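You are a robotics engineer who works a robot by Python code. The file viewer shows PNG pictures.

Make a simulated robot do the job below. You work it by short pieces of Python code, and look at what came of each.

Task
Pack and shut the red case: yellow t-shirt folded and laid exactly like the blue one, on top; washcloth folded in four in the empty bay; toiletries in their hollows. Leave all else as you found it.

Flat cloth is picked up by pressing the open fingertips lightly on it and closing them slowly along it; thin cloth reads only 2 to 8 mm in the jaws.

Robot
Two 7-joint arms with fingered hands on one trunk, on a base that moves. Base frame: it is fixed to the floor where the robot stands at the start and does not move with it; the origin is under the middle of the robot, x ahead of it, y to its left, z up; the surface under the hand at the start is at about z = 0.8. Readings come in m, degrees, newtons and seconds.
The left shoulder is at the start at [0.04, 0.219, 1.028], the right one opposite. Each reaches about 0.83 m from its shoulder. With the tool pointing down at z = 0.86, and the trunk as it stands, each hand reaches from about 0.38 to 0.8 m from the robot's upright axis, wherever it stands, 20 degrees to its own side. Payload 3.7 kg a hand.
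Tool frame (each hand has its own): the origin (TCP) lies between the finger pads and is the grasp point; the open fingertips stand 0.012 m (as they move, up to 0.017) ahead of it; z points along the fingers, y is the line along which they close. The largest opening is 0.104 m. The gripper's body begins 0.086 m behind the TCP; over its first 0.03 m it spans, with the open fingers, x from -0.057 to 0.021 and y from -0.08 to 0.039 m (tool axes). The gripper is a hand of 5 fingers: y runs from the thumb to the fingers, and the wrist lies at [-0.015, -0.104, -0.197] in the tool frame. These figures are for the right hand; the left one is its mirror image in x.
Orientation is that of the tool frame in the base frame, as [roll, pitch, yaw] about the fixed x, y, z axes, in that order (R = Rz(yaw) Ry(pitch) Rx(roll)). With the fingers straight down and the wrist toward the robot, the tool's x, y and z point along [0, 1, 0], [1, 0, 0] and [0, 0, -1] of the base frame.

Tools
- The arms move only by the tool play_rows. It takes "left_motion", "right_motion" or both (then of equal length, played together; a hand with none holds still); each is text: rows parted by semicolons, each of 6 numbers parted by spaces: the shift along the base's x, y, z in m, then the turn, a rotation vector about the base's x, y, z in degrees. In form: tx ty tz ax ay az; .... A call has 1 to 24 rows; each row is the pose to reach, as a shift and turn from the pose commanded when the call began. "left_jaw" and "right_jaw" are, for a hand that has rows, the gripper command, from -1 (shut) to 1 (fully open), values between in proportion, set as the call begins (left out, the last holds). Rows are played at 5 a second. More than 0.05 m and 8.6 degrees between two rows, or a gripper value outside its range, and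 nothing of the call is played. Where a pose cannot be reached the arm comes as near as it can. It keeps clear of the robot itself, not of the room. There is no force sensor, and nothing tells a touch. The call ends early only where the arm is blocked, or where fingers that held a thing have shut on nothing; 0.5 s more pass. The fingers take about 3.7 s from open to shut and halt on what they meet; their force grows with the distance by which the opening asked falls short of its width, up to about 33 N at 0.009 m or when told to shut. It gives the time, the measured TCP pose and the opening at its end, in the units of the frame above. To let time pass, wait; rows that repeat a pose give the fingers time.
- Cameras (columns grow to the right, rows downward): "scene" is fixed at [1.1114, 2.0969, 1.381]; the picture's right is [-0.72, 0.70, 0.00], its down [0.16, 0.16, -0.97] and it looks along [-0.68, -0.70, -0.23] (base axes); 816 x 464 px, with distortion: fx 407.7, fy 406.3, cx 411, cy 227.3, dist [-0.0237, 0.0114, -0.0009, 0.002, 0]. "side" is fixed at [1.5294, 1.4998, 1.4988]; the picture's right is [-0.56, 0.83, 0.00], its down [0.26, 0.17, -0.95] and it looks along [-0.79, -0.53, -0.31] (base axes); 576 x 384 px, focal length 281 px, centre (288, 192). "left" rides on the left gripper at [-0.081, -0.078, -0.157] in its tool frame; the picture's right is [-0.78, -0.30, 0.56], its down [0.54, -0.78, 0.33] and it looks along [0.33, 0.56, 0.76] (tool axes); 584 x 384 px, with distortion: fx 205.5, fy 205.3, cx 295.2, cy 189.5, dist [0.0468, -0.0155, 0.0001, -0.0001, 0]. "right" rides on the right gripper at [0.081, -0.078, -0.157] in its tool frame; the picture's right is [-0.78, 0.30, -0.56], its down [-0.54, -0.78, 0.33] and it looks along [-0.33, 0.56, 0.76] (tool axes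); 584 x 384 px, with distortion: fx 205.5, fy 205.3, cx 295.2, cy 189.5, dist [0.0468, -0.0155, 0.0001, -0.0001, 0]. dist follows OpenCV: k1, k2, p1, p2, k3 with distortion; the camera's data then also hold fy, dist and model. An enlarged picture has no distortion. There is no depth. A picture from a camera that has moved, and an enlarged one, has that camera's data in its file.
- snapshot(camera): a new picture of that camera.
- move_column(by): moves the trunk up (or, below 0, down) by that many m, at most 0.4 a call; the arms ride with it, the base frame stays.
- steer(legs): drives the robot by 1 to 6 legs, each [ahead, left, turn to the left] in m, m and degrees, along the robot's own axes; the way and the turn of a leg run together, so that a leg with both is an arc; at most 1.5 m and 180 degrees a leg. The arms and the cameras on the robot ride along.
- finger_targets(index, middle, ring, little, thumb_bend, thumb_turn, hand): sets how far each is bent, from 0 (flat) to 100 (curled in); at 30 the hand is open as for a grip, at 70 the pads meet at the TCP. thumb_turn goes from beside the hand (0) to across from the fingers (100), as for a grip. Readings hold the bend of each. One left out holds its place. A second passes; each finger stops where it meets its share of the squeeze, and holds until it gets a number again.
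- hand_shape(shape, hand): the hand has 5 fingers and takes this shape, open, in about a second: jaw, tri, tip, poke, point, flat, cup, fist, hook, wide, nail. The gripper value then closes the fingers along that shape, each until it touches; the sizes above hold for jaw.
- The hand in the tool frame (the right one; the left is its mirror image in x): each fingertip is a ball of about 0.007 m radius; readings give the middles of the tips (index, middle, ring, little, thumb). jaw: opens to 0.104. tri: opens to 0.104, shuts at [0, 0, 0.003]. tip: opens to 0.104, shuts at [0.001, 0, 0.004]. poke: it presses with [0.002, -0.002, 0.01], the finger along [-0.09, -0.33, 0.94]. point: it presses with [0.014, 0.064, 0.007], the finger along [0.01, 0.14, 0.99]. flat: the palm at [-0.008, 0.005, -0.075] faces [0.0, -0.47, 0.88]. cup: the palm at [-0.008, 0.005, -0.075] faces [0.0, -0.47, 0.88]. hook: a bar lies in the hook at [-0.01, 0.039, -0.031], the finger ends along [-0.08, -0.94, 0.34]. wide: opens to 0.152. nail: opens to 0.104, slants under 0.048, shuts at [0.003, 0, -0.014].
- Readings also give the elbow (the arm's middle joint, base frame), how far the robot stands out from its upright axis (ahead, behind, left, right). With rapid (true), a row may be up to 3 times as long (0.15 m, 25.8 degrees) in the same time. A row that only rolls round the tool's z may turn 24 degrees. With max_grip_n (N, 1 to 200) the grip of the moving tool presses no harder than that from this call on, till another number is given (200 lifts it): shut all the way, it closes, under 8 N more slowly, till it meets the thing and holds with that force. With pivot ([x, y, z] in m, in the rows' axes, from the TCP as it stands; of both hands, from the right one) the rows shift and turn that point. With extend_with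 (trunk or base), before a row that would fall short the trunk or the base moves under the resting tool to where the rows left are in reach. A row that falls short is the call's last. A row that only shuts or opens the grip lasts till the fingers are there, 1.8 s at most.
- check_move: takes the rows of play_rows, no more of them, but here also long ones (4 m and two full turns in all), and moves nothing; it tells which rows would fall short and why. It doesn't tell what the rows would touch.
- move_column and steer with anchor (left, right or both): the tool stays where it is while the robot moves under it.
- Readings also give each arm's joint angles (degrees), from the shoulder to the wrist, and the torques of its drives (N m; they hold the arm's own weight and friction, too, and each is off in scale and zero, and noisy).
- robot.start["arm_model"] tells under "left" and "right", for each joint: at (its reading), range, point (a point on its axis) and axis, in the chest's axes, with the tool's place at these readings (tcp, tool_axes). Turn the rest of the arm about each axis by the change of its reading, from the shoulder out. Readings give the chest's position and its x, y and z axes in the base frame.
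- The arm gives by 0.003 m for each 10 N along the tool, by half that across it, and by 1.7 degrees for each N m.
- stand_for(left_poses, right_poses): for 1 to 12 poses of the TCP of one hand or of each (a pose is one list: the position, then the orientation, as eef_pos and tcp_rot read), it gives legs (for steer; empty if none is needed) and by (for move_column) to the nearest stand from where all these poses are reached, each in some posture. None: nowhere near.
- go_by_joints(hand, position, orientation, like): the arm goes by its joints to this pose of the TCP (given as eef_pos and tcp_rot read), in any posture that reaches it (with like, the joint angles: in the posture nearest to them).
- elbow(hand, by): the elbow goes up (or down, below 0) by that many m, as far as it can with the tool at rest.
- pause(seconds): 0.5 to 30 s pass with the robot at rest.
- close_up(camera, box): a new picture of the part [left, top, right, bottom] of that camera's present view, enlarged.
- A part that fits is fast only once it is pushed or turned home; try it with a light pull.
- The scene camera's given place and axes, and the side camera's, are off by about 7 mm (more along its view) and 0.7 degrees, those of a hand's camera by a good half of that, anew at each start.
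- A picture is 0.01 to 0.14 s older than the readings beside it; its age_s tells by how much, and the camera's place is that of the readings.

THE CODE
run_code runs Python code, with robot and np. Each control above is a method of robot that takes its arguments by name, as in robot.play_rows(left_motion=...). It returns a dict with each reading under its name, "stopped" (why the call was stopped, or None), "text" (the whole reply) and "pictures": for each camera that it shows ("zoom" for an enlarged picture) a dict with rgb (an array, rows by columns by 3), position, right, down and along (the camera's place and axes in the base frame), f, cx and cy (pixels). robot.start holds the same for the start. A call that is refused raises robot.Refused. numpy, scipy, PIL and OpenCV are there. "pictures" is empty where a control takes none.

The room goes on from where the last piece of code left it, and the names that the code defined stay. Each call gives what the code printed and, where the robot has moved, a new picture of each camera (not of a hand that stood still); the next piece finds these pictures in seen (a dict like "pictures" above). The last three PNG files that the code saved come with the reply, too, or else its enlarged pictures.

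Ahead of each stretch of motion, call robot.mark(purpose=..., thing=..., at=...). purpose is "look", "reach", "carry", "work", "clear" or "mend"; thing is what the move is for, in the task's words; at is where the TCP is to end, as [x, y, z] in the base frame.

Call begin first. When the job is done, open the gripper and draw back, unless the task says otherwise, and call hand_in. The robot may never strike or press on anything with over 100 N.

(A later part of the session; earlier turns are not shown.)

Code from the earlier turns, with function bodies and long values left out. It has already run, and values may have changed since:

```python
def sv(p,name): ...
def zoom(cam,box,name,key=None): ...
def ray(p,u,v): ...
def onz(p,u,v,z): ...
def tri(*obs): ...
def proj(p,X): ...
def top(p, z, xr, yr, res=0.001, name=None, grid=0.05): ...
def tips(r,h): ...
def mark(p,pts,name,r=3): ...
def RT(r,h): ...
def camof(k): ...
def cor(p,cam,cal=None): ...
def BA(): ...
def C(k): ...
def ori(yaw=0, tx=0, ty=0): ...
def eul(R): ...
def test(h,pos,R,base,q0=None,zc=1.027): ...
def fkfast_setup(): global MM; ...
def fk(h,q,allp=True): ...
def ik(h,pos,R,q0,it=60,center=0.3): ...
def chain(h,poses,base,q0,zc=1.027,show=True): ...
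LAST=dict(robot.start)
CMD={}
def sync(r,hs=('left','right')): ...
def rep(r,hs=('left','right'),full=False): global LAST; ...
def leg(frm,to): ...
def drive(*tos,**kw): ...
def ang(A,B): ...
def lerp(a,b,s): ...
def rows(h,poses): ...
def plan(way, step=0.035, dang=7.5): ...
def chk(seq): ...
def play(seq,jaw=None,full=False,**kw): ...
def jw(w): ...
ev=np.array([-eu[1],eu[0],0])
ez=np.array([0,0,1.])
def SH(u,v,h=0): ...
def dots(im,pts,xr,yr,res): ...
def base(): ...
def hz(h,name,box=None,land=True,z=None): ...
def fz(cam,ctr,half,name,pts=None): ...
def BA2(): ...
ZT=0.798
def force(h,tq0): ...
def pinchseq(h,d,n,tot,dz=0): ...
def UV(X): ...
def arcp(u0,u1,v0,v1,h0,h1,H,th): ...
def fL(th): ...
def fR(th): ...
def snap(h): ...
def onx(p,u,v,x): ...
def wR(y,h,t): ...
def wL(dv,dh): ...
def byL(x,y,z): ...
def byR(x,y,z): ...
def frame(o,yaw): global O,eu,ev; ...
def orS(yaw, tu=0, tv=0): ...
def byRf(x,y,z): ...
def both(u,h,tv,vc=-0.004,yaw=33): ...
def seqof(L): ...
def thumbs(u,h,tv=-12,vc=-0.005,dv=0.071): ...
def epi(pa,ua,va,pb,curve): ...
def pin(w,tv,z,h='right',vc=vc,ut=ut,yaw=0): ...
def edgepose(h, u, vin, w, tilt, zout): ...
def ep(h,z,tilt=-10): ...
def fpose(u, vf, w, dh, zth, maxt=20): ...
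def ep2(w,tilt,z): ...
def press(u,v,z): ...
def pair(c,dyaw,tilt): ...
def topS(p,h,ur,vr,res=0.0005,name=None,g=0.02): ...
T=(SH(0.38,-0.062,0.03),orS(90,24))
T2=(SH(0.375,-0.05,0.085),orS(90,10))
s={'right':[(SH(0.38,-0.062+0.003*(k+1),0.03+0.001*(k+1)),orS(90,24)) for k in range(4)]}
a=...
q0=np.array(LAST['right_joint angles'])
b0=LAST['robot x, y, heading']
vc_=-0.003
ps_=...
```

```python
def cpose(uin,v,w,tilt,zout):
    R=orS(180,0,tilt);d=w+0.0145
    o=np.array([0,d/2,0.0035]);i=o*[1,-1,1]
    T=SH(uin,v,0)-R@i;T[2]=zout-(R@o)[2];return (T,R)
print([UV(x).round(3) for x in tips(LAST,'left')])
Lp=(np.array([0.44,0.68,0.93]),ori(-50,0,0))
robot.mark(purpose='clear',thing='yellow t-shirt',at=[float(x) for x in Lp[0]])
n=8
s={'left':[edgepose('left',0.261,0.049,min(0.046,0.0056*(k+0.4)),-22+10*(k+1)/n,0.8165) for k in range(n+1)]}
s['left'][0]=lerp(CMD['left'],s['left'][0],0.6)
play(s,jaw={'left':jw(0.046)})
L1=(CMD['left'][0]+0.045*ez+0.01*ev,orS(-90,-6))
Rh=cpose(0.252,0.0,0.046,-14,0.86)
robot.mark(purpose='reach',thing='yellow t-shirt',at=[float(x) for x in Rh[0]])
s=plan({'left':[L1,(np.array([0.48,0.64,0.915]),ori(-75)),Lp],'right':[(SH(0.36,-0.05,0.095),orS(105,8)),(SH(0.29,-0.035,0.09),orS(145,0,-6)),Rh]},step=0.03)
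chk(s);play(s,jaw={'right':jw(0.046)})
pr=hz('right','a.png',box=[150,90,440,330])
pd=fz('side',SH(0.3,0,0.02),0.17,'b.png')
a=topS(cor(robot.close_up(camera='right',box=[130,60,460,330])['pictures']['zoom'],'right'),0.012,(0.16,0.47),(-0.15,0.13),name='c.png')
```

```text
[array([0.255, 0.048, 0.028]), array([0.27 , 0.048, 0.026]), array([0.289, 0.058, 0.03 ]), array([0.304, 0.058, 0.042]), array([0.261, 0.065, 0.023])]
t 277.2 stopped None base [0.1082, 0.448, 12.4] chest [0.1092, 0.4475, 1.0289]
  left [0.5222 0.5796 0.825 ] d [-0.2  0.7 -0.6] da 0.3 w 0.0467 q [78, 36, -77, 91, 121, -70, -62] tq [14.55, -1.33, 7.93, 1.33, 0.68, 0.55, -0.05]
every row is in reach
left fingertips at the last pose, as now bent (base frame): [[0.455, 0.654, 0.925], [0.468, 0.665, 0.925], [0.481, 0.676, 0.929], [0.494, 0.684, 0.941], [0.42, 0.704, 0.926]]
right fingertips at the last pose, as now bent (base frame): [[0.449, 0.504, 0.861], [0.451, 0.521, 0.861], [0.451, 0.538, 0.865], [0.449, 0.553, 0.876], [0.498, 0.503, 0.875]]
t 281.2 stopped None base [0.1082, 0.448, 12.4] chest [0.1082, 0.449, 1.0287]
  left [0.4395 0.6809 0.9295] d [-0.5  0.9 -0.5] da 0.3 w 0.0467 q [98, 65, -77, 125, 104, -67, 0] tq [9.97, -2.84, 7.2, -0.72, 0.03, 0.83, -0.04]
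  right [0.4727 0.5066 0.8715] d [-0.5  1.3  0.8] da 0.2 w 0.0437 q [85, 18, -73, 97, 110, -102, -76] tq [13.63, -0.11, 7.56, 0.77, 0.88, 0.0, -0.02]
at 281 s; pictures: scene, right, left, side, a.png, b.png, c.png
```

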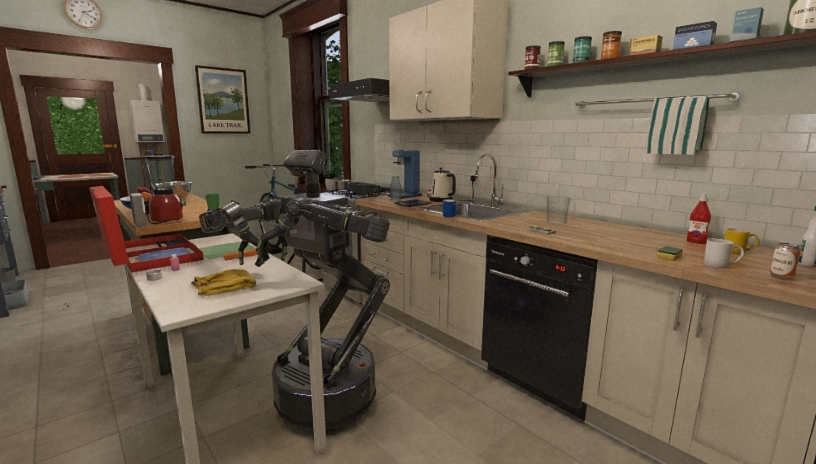

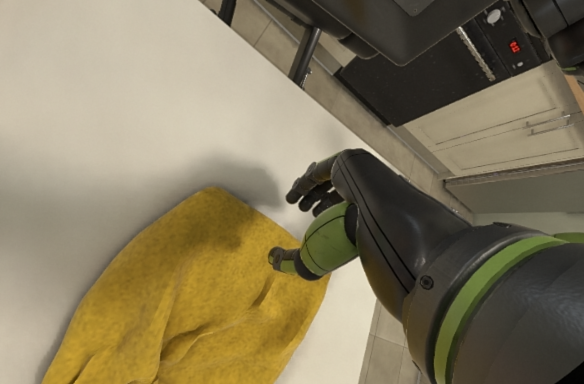

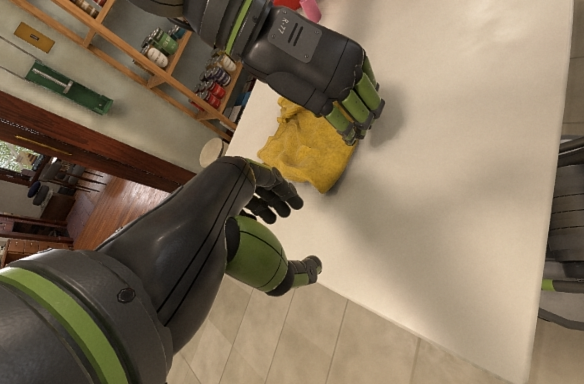

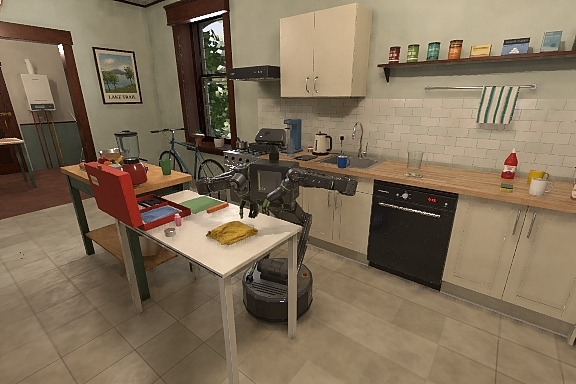

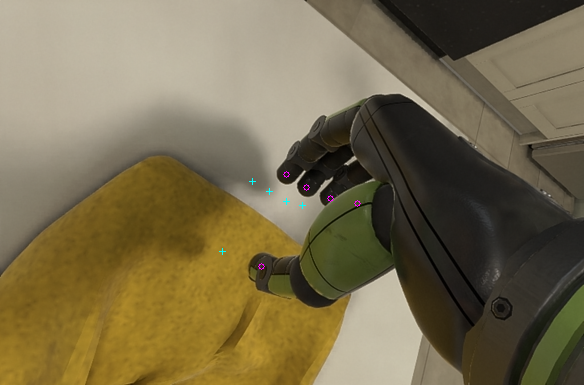

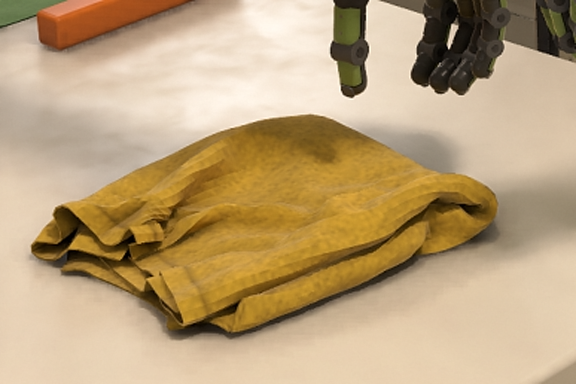

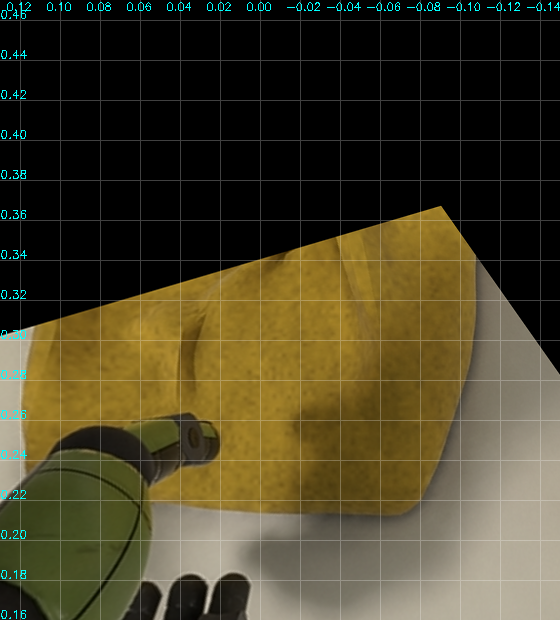

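```python
uin=0.253;vs=0.002;w0=0.044
T0=cpose(uin,vs,w0,-16,0.801)
robot.mark(purpose='reach',thing='yellow t-shirt',at=[float(x) for x in T0[0]])
s=plan({'right':[(T0[0]+0.014*ez,T0[1]),T0]},step=[0.02,0.007]);play(s,full=True)
pr=hz('right','a.png',box=[215,150,375,300])
pd=fz('side',SH(0.25,0,0.02),0.1,'b.png')
```

```text
t 282.7 stopped None base [0.1081, 0.448, 12.4] chest [0.1076, 0.4488, 1.0307]
  right [0.4736 0.5092 0.8159] d [-1.9  2.2  3.5] da 0.4 w 0.0448 q [80, 18, -78, 98, 104, -97, -78] tq [11.66, 0.1, 6.04, 0.21, 0.11, 0.0, -0.16]
    bend [54.0, 53.0, 52.0, 52.0, 53.0, 100.0] tips [[0.0063, 0.0283, 0.0035], [-0.0108, 0.0298, 0.0039], [-0.028, 0.0298, -0.0008], [-0.0432, 0.0321, -0.0112], [0.0002, -0.0305, 0.0032]] elbow [0.507, 0.2279, 0.9839]
at 283 s; pictures: scene, right, side, a.png, b.png
```

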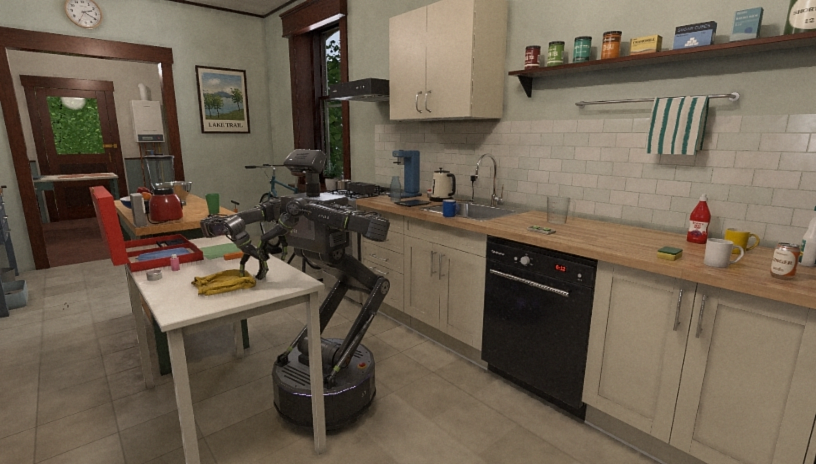

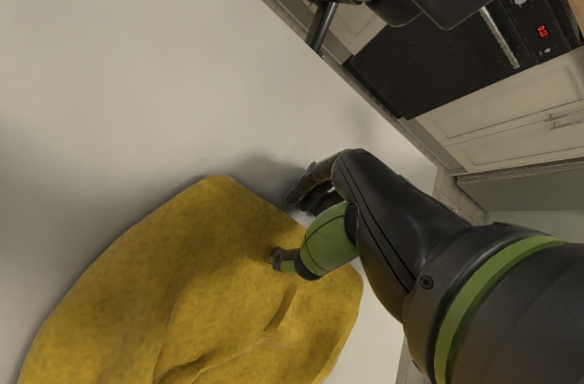

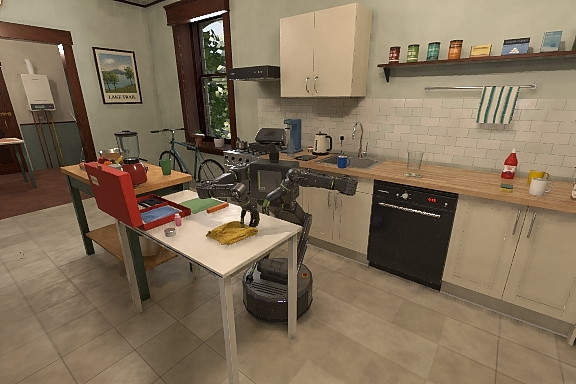

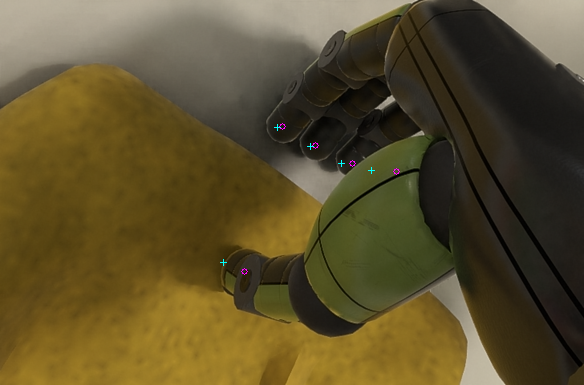

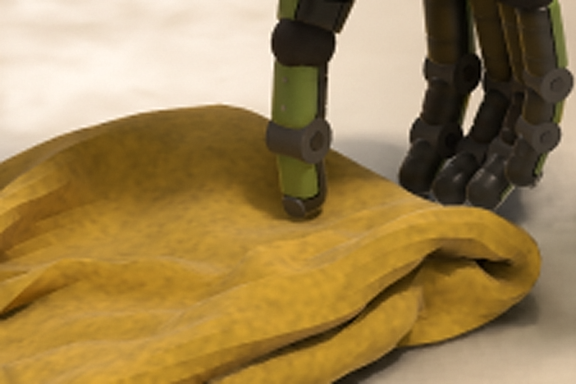

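```python
n=8
s={'right':[cpose(uin,vs,max(0,w0-0.0056*(k+0.6)),-16-15*min(1,(k+1)/n),0.8025) for k in range(n+3)]}
play(s,jaw={'right':-1})
T=(SH(0.262,vs,0.075),orS(180,0,-24))
robot.mark(purpose='carry',thing='yellow t-shirt',at=[float(x) for x in T[0]])
s=plan({'right':[T]},step=0.012);play(s,full=True)
pr=hz('right','a.png',box=[150,120,440,384],land=False)
pd=fz('side',SH(0.3,0,0.04),0.17,'b.png')
ps=fz('scene',SH(0.3,0,0.04),0.17,'c.png')
```

```text
t 285.2 stopped None base [0.1082, 0.448, 12.4] chest [0.1081, 0.4491, 1.0307]
  right [0.4955 0.5064 0.811 ] d [-0.9  2.2  1.8] da 0.2 w 0.0 q [83, 18, -82, 105, 91, -96, -73] tq [12.78, -0.77, 6.47, 0.13, 0.54, -0.17, -0.04]
t 287.0 stopped None base [0.1082, 0.448, 12.4] chest [0.1083, 0.4489, 1.0305]
  right [0.5126 0.5034 0.8736] d [-0.7  1.4  0.6] da 0.3 w 0.0 q [88, 17, -75, 96, 102, -102, -79] tq [14.01, -0.42, 7.28, 0.54, 0.53, -0.11, -0.05]
    bend [69.0, 71.0, 72.0, 72.0, 70.0, 100.0] tips [[0.0061, 0.0036, 0.0041], [-0.0094, 0.0021, 0.0052], [-0.0288, -0.0015, 0.0015], [-0.0423, 0.0024, -0.0137], [0.0007, -0.0106, 0.0039]] elbow [0.5099, 0.2319, 1.0239]
at 287 s; pictures: scene, right, side, a.png, b.png, c.png
```

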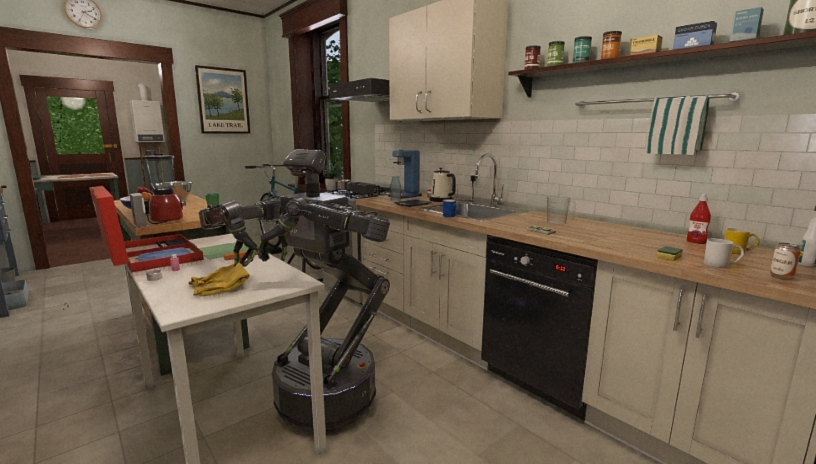

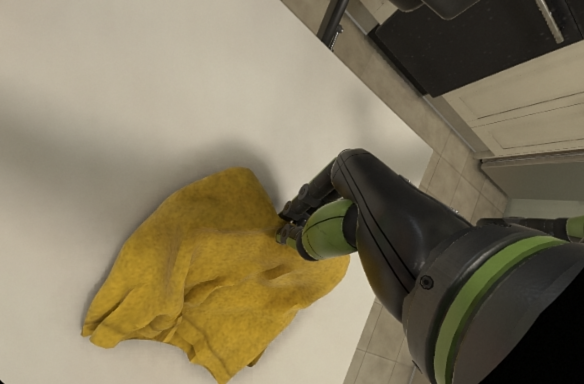

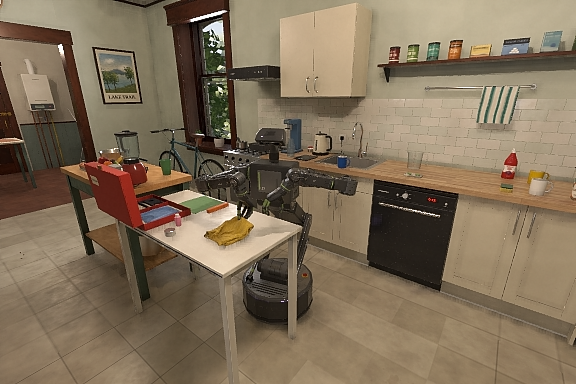

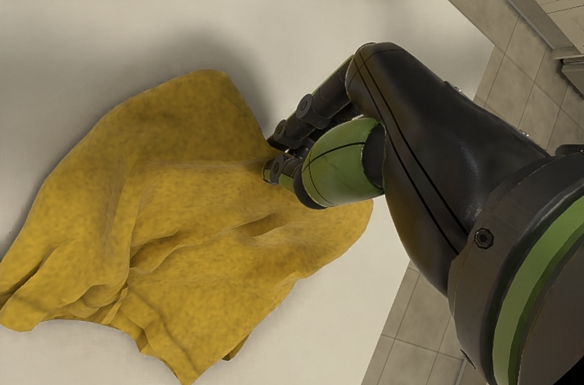

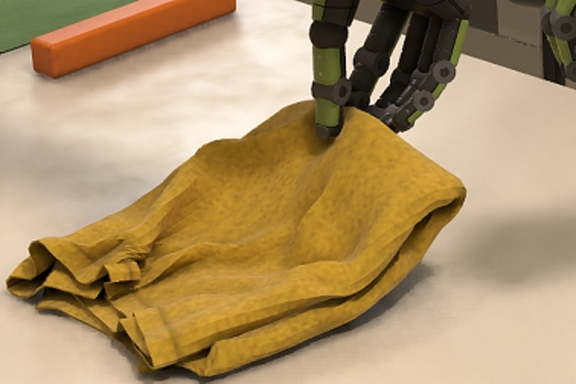

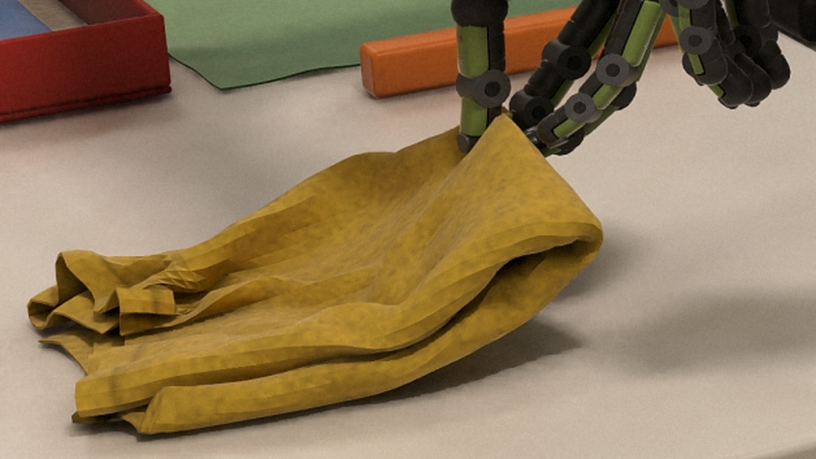

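```python
T=(SH(0.29,vs,0.255),orS(172,0,-8))
robot.mark(purpose='carry',thing='yellow t-shirt',at=[float(x) for x in T[0]])
r=robot.move_column(by=0.12);sync(r);rep(r)
s=plan({'right':[T]},step=0.014,dang=4);chk(s);play(s)
pr=hz('right','a.png',box=[150,120,440,384],land=False)
pd=fz('side',SH(0.3,0,0.14),0.25,'b.png')
ps=fz('scene',SH(0.3,0,0.14),0.28,'c.png')
```

```text
t 289.1 stopped None base [0.1082, 0.448, 12.4] chest [0.1092, 0.4495, 1.1522]
  left [0.4399 0.6814 1.0489] d [0. 0. 0.] da 0.0 w 0.0467 q [97, 65, -78, 126, 104, -66, 0] tq [10.29, -2.78, 7.4, -1.06, 0.12, 0.74, 0.02]
  right [0.5129 0.5042 0.9927] d [0. 0. 0.] da 0.0 w 0.0 q [88, 18, -76, 96, 103, -102, -79] tq [14.75, -0.28, 7.48, -0.12, 0.75, -0.21, -0.08]
every row is in reach
right fingertips at the last pose, as now bent (base frame): [[0.536, 0.493, 1.049], [0.542, 0.508, 1.049], [0.549, 0.524, 1.054], [0.549, 0.54, 1.068], [0.552, 0.494, 1.052]]
t 290.9 stopped None base [0.1082, 0.448, 12.4] chest [0.1091, 0.4489, 1.1484]
  right [0.5406 0.4983 1.0545] d [-0.4 -0.1  1.5] da 0.4 w 0.0 q [94, 18, -75, 78, 121, -105, -84] tq [15.77, -1.14, 7.09, 0.22, 0.93, 0.01, -0.1]
at 292 s; pictures: scene, right, left, side, a.png, b.png, c.png
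```

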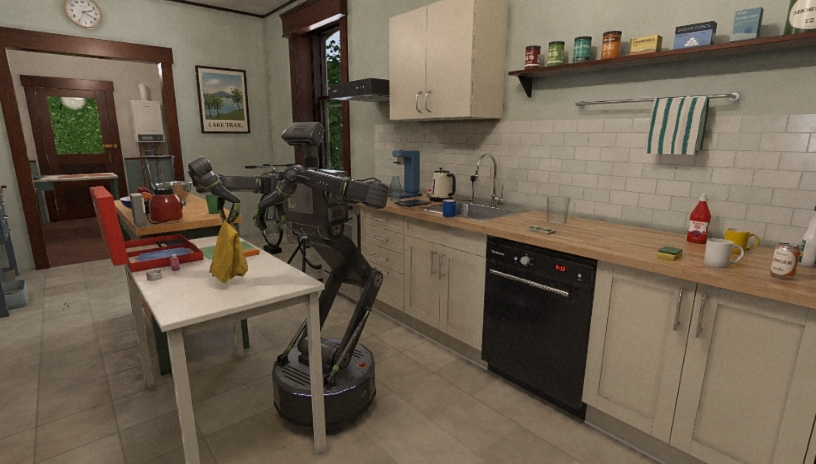

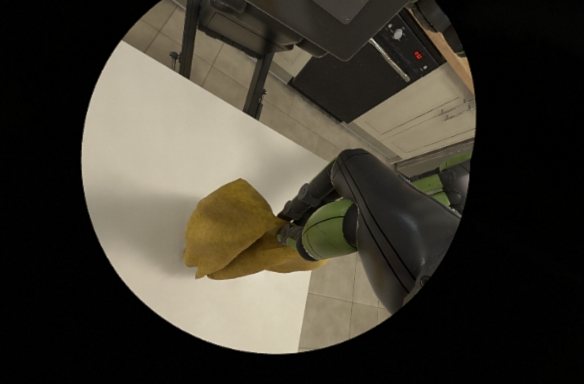

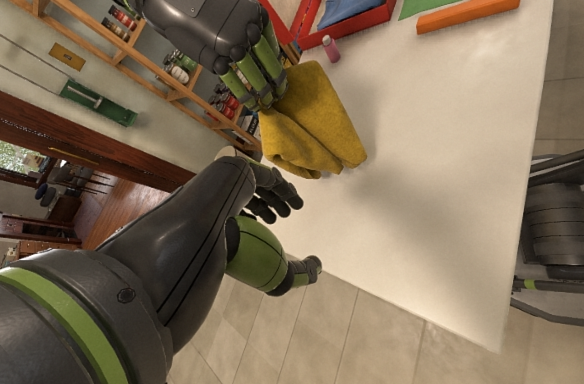

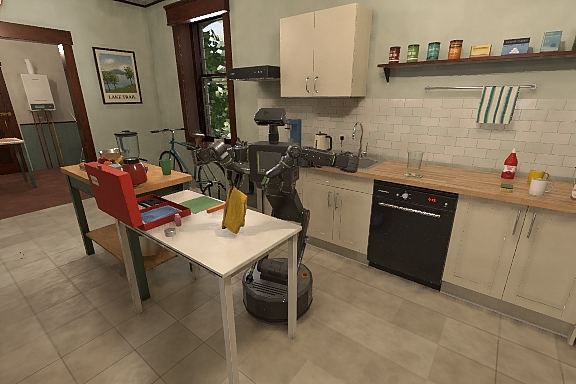

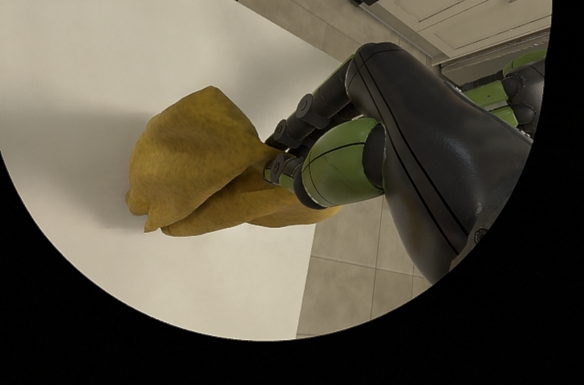

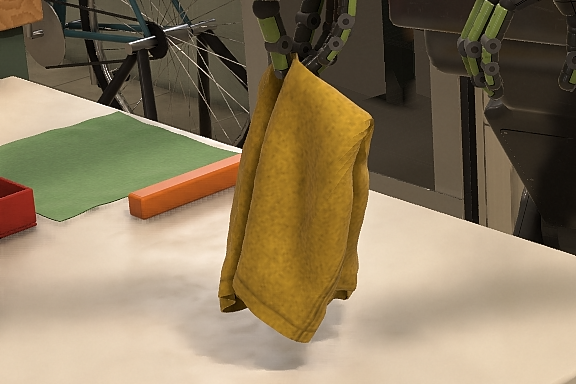

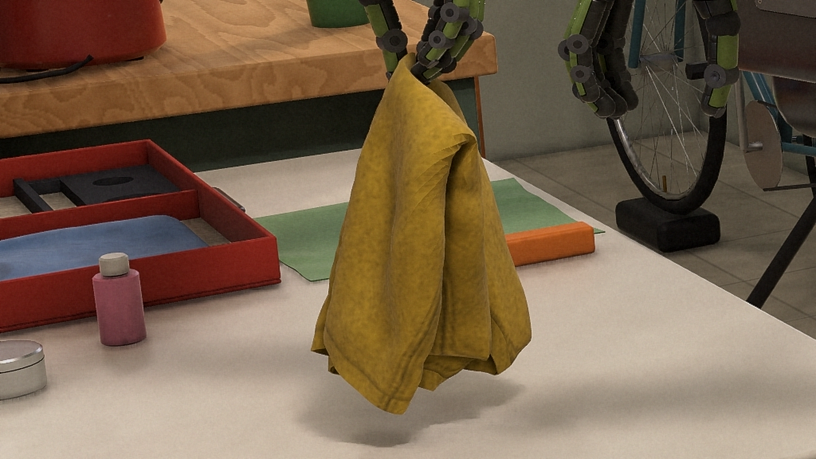

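```python
T=(np.array([0.775,0.46,1.062]),ori(-3,0,-8))
a=CMD['right'];n=24
y0=172-7.5
sq=[(a[0]+(T[0]-a[0])*((k+1)/n)**1.6+0.008*np.sin(np.pi*(k+1)/n)*ez,ori(y0+(-3-y0)*(k+1)/n,0,-8)) for k in range(n)]
lay=[(np.array([0.70,0.462,1.02]),ori(-3,0,-10)),(np.array([0.62,0.466,0.96]),ori(-3,0,-15)),(np.array([0.55,0.47,0.89]),ori(-3,0,-20)),(np.array([0.50,0.473,0.825]),ori(-3,0,-25))]
o=chain('right',sq[3::4]+lay,LAST['robot x, y, heading'],np.array(LAST['right_joint angles']),zc=1.148)
r=chk({'right':sq})
```

```text
right [0.55 0.5  1.06] err 0.000 0.0 marg 31 [100.  29. -84.  86. 124. -84. -66.] elb [0.5  0.17 1.2 ]
  right [0.58 0.49 1.06] err 0.000 0.0 marg 44 [101.  36. -84.  93. 115. -70. -41.] elb [0.49 0.13 1.2 ]
  right [0.62 0.49 1.06] err 0.000 0.0 marg 45 [103.  40. -87.  98. 101. -61. -11.] elb [0.48 0.11 1.21]
  right [0.66 0.48 1.06] err 0.000 0.0 marg 45 [104.  39. -90.  99.  82. -60.  22.] elb [0.48 0.11 1.21]
  right [0.72 0.47 1.06] err 0.000 0.0 marg 47 [105.  34. -93.  93.  67. -68.  51.] elb [0.49 0.14 1.22]
  right [0.78 0.46 1.06] err 0.000 0.0 marg 38 [105.  24. -97.  77.  61. -76.  72.] elb [0.5  0.19 1.22]
  right [0.7  0.46 1.02] err 0.000 0.0 marg 34 [ 106.   29. -103.  100.   56.  -81.   91.] elb [0.5  0.17 1.23]
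  right [0.62 0.47 0.96] err 0.000 0.0 marg 25 [ 105.   26. -112.  119.   45.  -88.  114.] elb [0.5  0.18 1.22]
  right [0.55 0.47 0.89] err 0.000 0.0 marg 14 [  99.   15. -123.  127.   35. -100.  136.] elb [0.51 0.24 1.19]
  right [0.5  0.47 0.82] err 0.000 0.0 marg 2 [  86.    5. -131.  125.   26. -113.  149.] elb [0.51 0.3  1.12]
every row is in reach
right fingertips at the last pose, as now bent (base frame): [[0.78, 0.466, 1.059], [0.777, 0.449, 1.058], [0.772, 0.431, 1.062], [0.773, 0.416, 1.076], [0.765, 0.46, 1.058]]
at 293 s; pictures: scene, side
```

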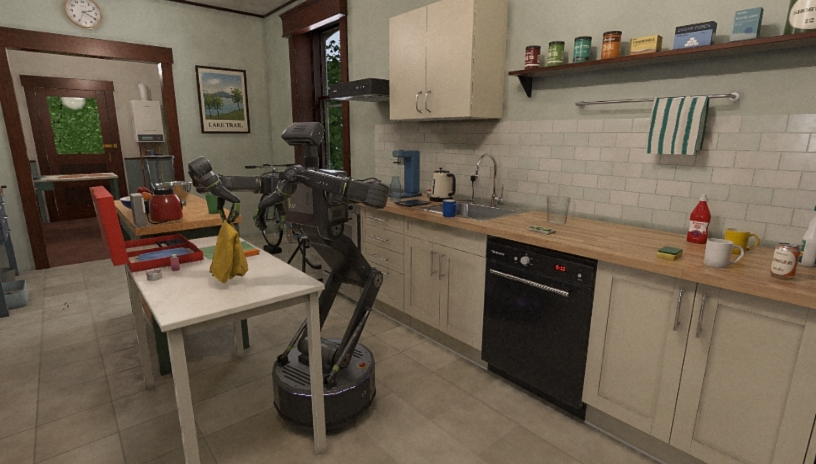

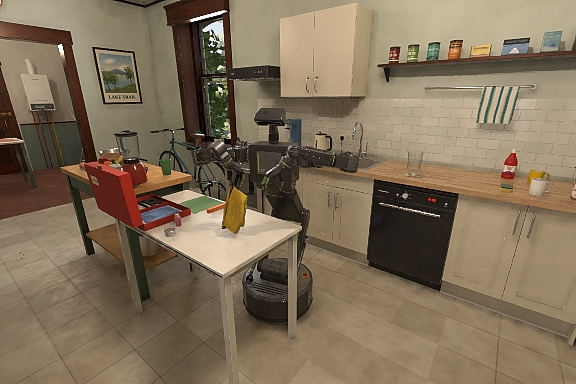

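```python
robot.mark(purpose='carry',thing='yellow t-shirt',at=[float(x) for x in T[0]])
play({'right':sq})
pr=hz('right','a.png',box=[130,110,420,350],land=False)
pd=fz('side',(0.775,0.46,0.94),0.25,'b.png')
ps=fz('scene',(0.775,0.46,0.94),0.28,'c.png')
```

```text
t 298.0 stopped None base [0.1082, 0.448, 12.4] chest [0.1095, 0.4487, 1.1499]
  right [0.7749 0.4597 1.0626] d [-0.1 -0.3  0.6] da 0.3 w 0.0 q [100, 24, -89, 77, 56, -80, 70] tq [17.35, -0.26, 7.79, -0.5, -0.61, 0.12, -0.08]
at 299 s; pictures: scene, right, side, a.png, b.png, c.png
```

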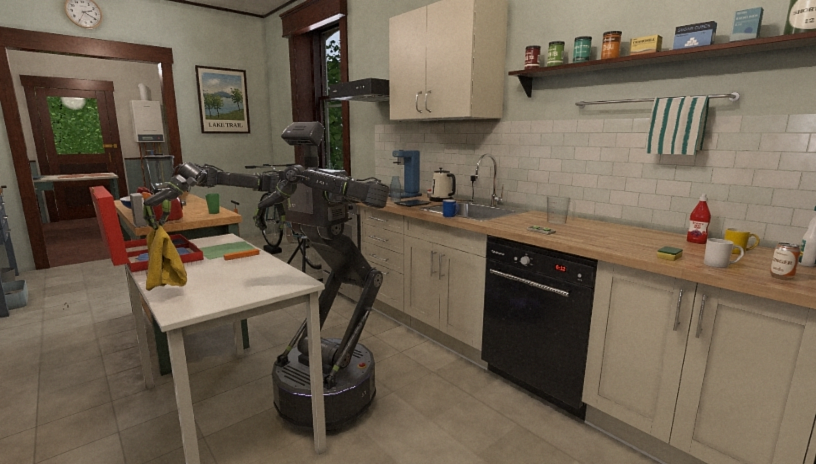

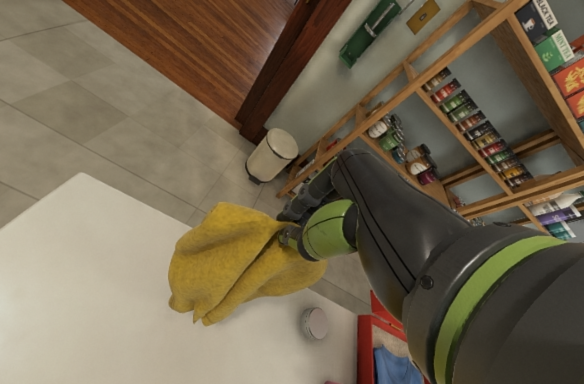

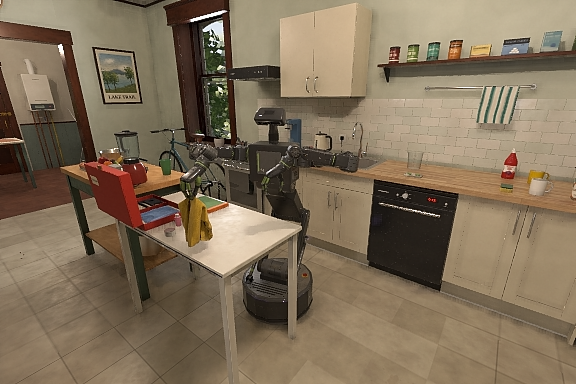

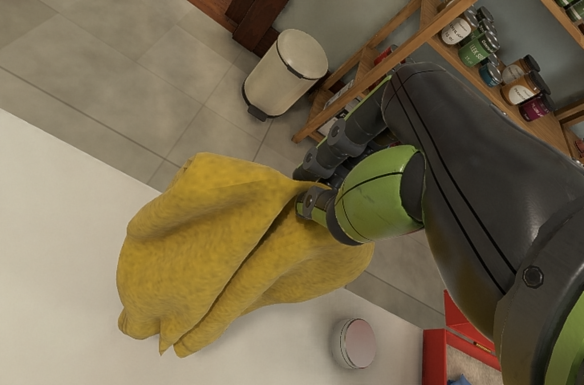

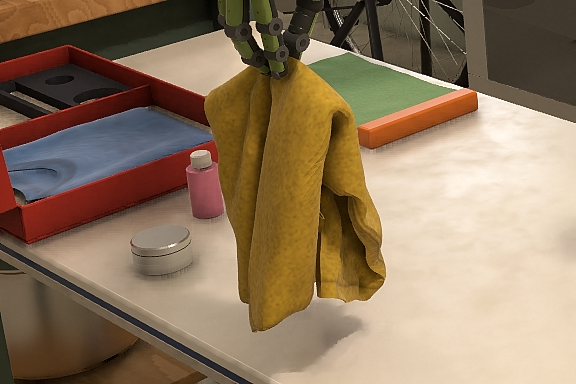

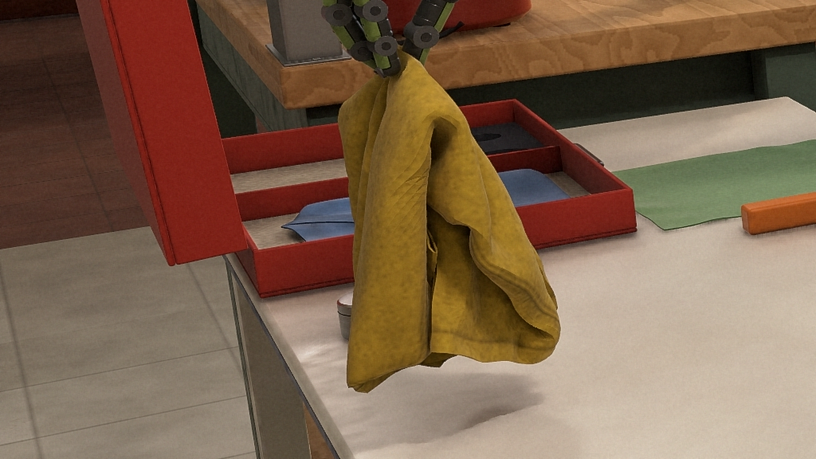

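```python
for nm,a,b in [('hemcorner',(384,275),(558,335)),('hemlow',(368,300),(540,362)),('collarlow',(253,331),(358,392)),('creaseL',(352,112),(455,108)),('creaseR',(205,97),(340,108))]:
    X,res=tri((pd,*a),(ps,*b));print(nm,X.round(3),res)
for u,v in [(0,228),(270,378)]: print('edge',onz(pd,u,v,ZT))
for u,v in [(226,258),(345,445)]: print('edge',onz(ps,u,v,ZT))
q0=np.array(LAST['right_joint angles'])
way=[(np.array([0.87,0.43,1.06]),ori(-3,0,-22)),(np.array([0.955,0.42,1.04]),ori(-3,0,-35)),(np.array([0.945,0.42,0.92]),ori(-3,0,-35)),(np.array([0.85,0.425,0.865]),ori(-3,0,-35)),(np.array([0.7,0.435,0.85]),ori(-3,0,-32)),(np.array([0.56,0.44,0.83]),ori(-3,0,-28))]
o=chain('right',way,LAST['robot x, y, heading'],q0,zc=1.148)
print();o=chain('right',way,(0.108,0.448,25),q0,zc=1.148)
print();o=chain('right',way,(0.108,0.448,25),q0,zc=1.03)
```

```text
hemcorner [0.699 0.482 0.844] [0.0055, 0.0055]
hemlow [0.711 0.472 0.822] [0.0069, 0.0069]
collarlow [0.819 0.445 0.826] [0.0013, 0.0013]
creaseL [0.758 0.534 1.035] [0.0046, 0.0046]
creaseR [0.792 0.379 1.019] [0.0021, 0.0021]
edge [0.8026 0.0046 0.798 ]
edge [0.8347 0.4836 0.798 ]
edge [ 0.8074 -0.0819  0.798 ]
edge [0.834  0.4667 0.798 ]
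  right [0.87 0.43 1.06] err 0.000 0.0 marg 46 [ 95.  24. -89.  65.  41. -64.  68.] elb [0.51 0.2  1.18]
  right [0.96 0.42 1.04] err 0.000 0.0 marg 38 [ 88.  16. -87.  42.  24. -44.  71.] elb [0.51 0.24 1.14]
  right [0.94 0.42 0.92] err 0.000 0.0 marg 37 [ 76.  14. -86.  39.   8. -39.  86.] elb [0.51 0.25 1.08]
  right [0.85 0.42 0.86] err 0.000 0.0 marg 48 [ 66.  26. -85.  71.  -5. -59.  95.] elb [0.49 0.18 1.03]
  right [0.7  0.44 0.85] err 0.000 0.0 marg 31 [ 55.  33. -82. 104. -10. -84.  93.] elb [0.45 0.14 0.99]
  right [0.56 0.44 0.83] err 0.000 0.0 marg 20 [ 18.  23. -58. 124. -35. -92.  70.] elb [0.32 0.16 0.87]

  right [0.87 0.43 1.06] err 0.000 0.0 marg 44 [ 97.  45. -91.  82.  40. -71.  73.] elb [0.54 0.17 1.18]
  right [0.96 0.42 1.04] err 0.000 0.0 marg 58 [ 88.  40. -88.  65.  21. -54.  78.] elb [0.55 0.2  1.14]
  right [0.94 0.42 0.92] err 0.000 0.0 marg 60 [ 74.  39. -86.  63.   6. -50.  91.] elb [0.54 0.21 1.08]
  right [0.85 0.42 0.86] err 0.000 0.0 marg 49 [ 63.  45. -84.  86.  -4. -66. 100.] elb [0.52 0.16 1.04]
  right [0.7  0.44 0.85] err 0.000 0.0 marg 24 [ 50.  48. -79. 115. -11. -90.  99.] elb [0.49 0.14 1.01]
  right [0.56 0.44 0.83] err 0.000 0.0 marg 12 [  0.  24. -41. 131. -43. -91.  66.] elb [0.31 0.16 0.85]

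  right [0.87 0.43 1.06] err 0.000 0.0 marg 39 [109.  41. -90.  73.  50. -76.  61.] elb [0.54 0.19 1.12]
  right [0.96 0.42 1.04] err 0.000 0.0 marg 57 [101.  38. -88.  60.  34. -58.  64.] elb [0.55 0.21 1.08]
  right [0.94 0.42 0.92] err 0.000 0.0 marg 59 [ 87.  42. -87.  69.  20. -56.  79.] elb [0.55 0.19 1.02]
  right [0.85 0.42 0.86] err 0.000 0.0 marg 43 [ 79.  50. -86.  95.  10. -72.  90.] elb [0.53 0.15 0.99]
  right [0.7  0.44 0.85] err 0.000 0.0 marg 17 [ 80.  52. -93. 125.  11. -97. 100.] elb [0.53 0.13 0.99]
  right [0.56 0.44 0.83] err 0.001 0.2 marg 0 [ 112.   26. -134.  144.   38. -110.  149.] elb [0.54 0.26 1.13]
at 299 s; pictures: none, as the robot has not moved
```

```python
T=(np.array([0.915,0.44,0.925]),ori(-3,0,-35))
robot.mark(purpose='carry',thing='yellow t-shirt',at=[float(x) for x in T[0]])
s=plan({'right':[(np.array([0.86,0.45,1.065]),ori(-3,0,-20)),(np.array([0.925,0.442,1.05]),ori(-3,0,-31)),(np.array([0.932,0.44,1.0]),ori(-3,0,-35)),T]},step=0.018)
chk(s);play(s)
pr=hz('right','a.png',box=[130,110,420,350],land=False)
pd=fz('side',(0.87,0.44,0.83),0.25,'b.png')
ps=fz('scene',(0.87,0.44,0.83),0.28,'c.png')
```

```text
every row is in reach
right fingertips at the last pose, as now bent (base frame): [[0.92, 0.446, 0.925], [0.92, 0.429, 0.923], [0.913, 0.411, 0.924], [0.907, 0.396, 0.937], [0.907, 0.438, 0.917]]
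t 303.9 stopped None base [0.1082, 0.448, 12.4] chest [0.1097, 0.4491, 1.1464]
  right [0.9144 0.4394 0.9258] d [-0.6 -0.6  0.8] da 0.4 w 0.0 q [82, 17, -99, 52, 12, -48, 94] tq [19.37, -0.66, 6.41, 0.01, -0.47, -0.26, -0.09]
at 305 s; pictures: scene, right, side, a.png, b.png, c.png
```

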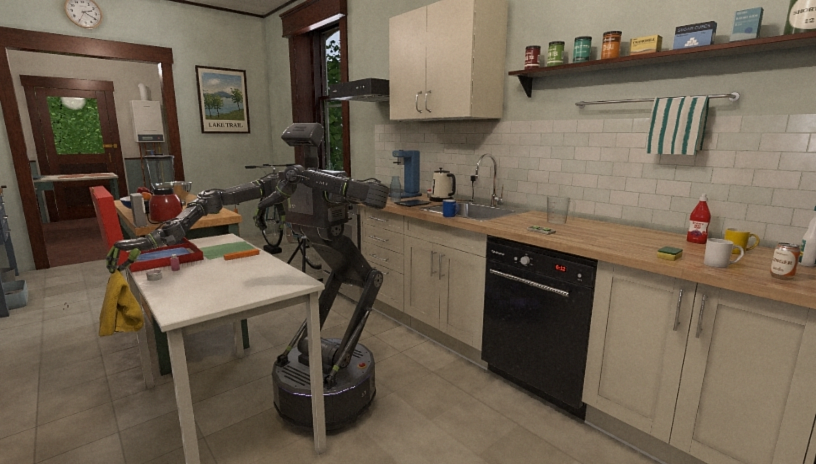

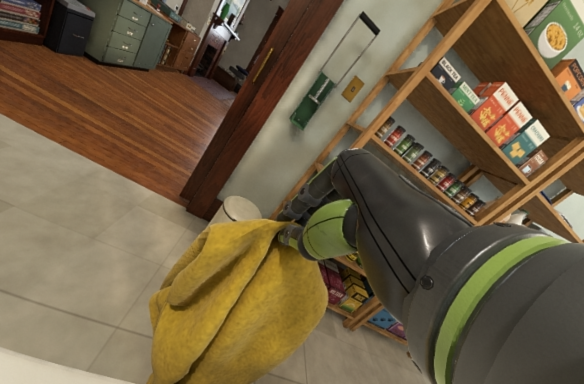

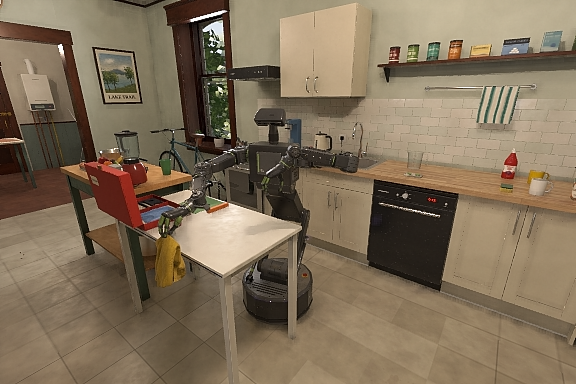

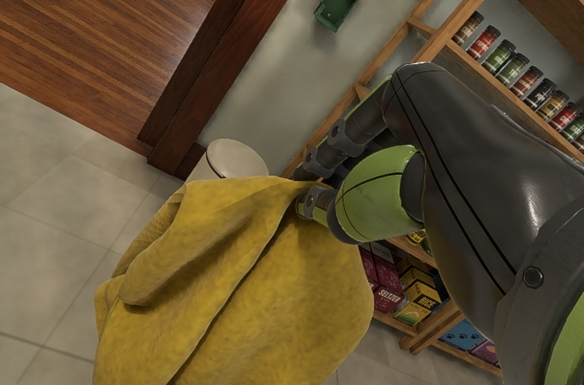

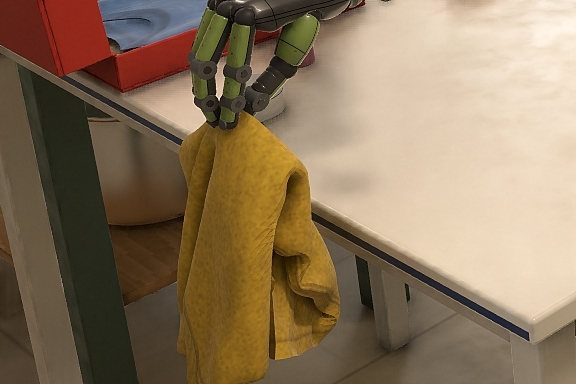

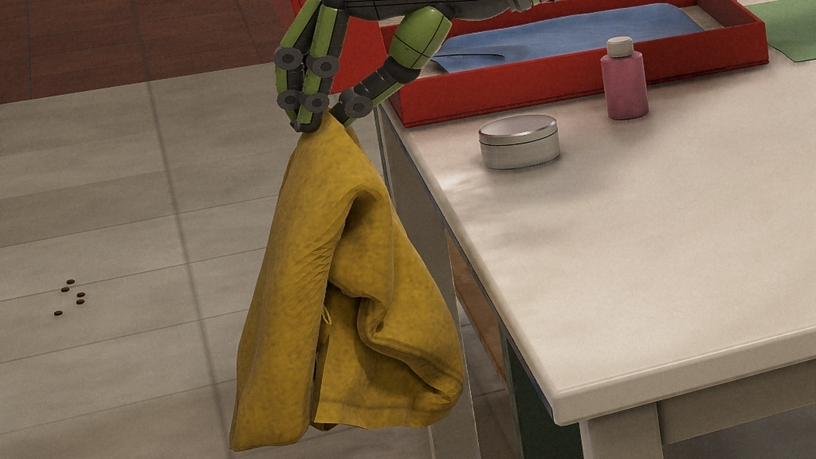

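```python
T=(np.array([0.585,0.455,0.838]),ori(-3,0,-33))
robot.mark(purpose='carry',thing='yellow t-shirt',at=[float(x) for x in T[0]])
s=plan({'right':[(np.array([0.865,0.442,0.875]),ori(-3,0,-38)),(np.array([0.80,0.445,0.852]),ori(-3,0,-40)),(np.array([0.73,0.448,0.846]),ori(-3,0,-40))]},step=0.014)
chk(s);play(s,full=True)
pr=hz('right','a.png',box=[130,110,420,350],land=False)
pd=fz('side',(0.8,0.44,0.81),0.2,'b.png')
ps=fz('scene',(0.8,0.44,0.81),0.22,'c.png')
```

```text
every row is in reach
right fingertips at the last pose, as now bent (base frame): [[0.735, 0.454, 0.846], [0.735, 0.435, 0.844], [0.728, 0.419, 0.845], [0.721, 0.404, 0.857], [0.725, 0.445, 0.837]]
t 309.8 stopped None base [0.1082, 0.448, 12.4] chest [0.1095, 0.4489, 1.1504]
  right [0.7292 0.447  0.8474] d [-0.8 -1.   1.4] da 0.5 w 0.0 q [70, 28, -105, 96, -10, -84, 112] tq [14.07, -0.54, 7.36, 1.46, -0.67, -0.52, 0.01]
    bend [69.0, 70.0, 72.0, 72.0, 70.0, 100.0] tips [[0.0069, 0.0029, 0.0042], [-0.0126, 0.0028, 0.0061], [-0.0288, -0.0015, 0.0015], [-0.0423, 0.0024, -0.0137], [-0.0027, -0.0093, 0.0034]] elbow [0.4841, 0.169, 1.047]
at 311 s; pictures: scene, right, side, a.png, b.png, c.png
```

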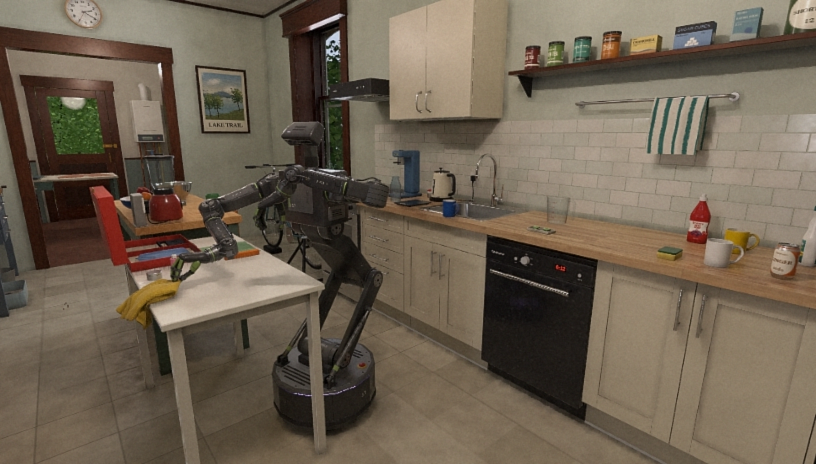

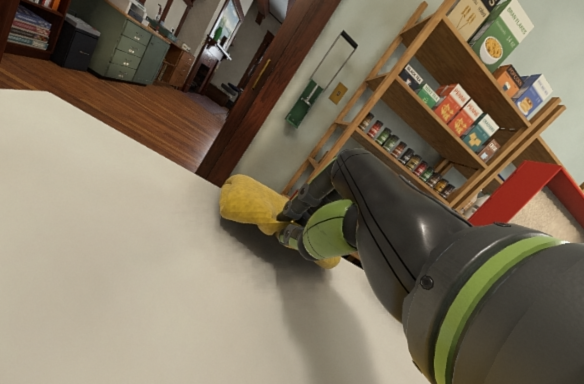

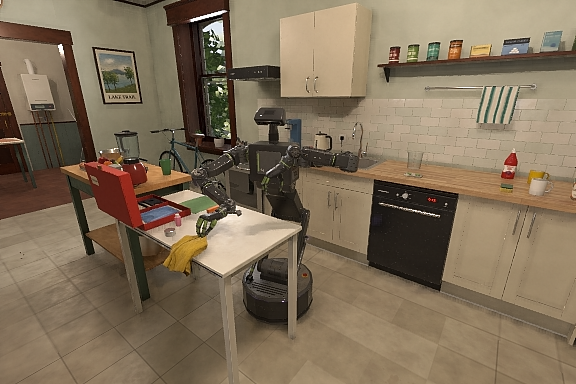

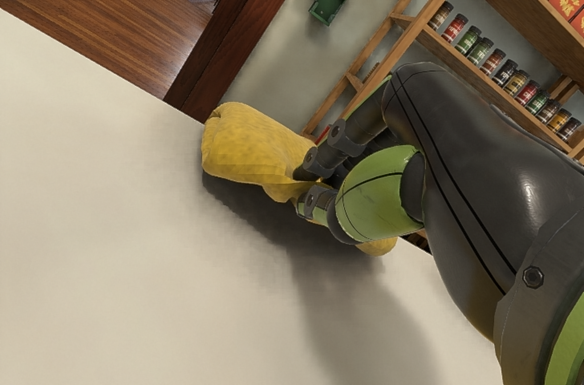

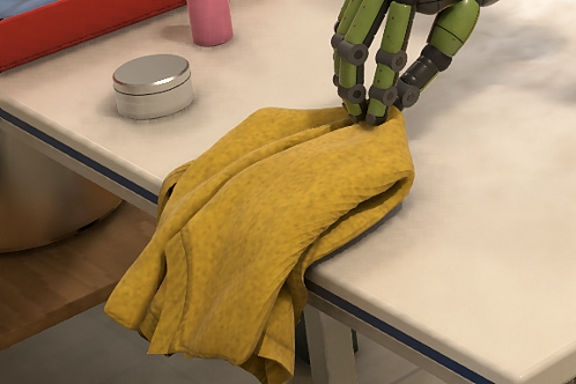

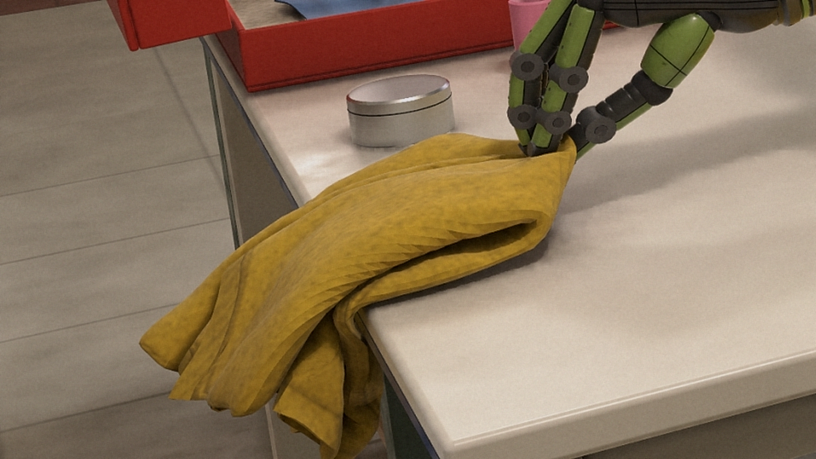

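```python
T=(np.array([0.575,0.455,0.822]),ori(-3,0,-30))
robot.mark(purpose='carry',thing='yellow t-shirt',at=[float(x) for x in T[0]])
s=plan({'right':[(np.array([0.62,0.453,0.838]),ori(-3,0,-34)),T]},step=0.014)
chk(s);play(s,full=True)
pr=hz('right','a.png',box=[130,110,420,350],land=False)
pd=fz('side',(0.68,0.45,0.81),0.18,'b.png')
ps=fz('scene',(0.68,0.45,0.81),0.2,'c.png')
```

```text
every row is in reach
right fingertips at the last pose, as now bent (base frame): [[0.58, 0.461, 0.821], [0.58, 0.442, 0.819], [0.573, 0.426, 0.821], [0.568, 0.411, 0.834], [0.568, 0.452, 0.815]]
t 314.9 stopped None base [0.1082, 0.448, 12.4] chest [0.1088, 0.4488, 1.1501]
  right [0.5745 0.4539 0.823 ] d [-0.5 -1.1  1. ] da 0.6 w 0.0 q [63, 27, -106, 118, -7, -106, 112] tq [10.46, -0.69, 6.08, 2.58, -0.79, -0.46, -0.09]
    bend [69.0, 70.0, 72.0, 72.0, 70.0, 100.0] tips [[0.0069, 0.0029, 0.0042], [-0.0126, 0.0028, 0.0061], [-0.0288, -0.0015, 0.0015], [-0.0423, 0.0024, -0.0137], [-0.003, -0.0102, 0.0035]] elbow [0.471, 0.1741, 1.0141]
at 315 s; pictures: scene, right, side, a.png, b.png, c.png
```

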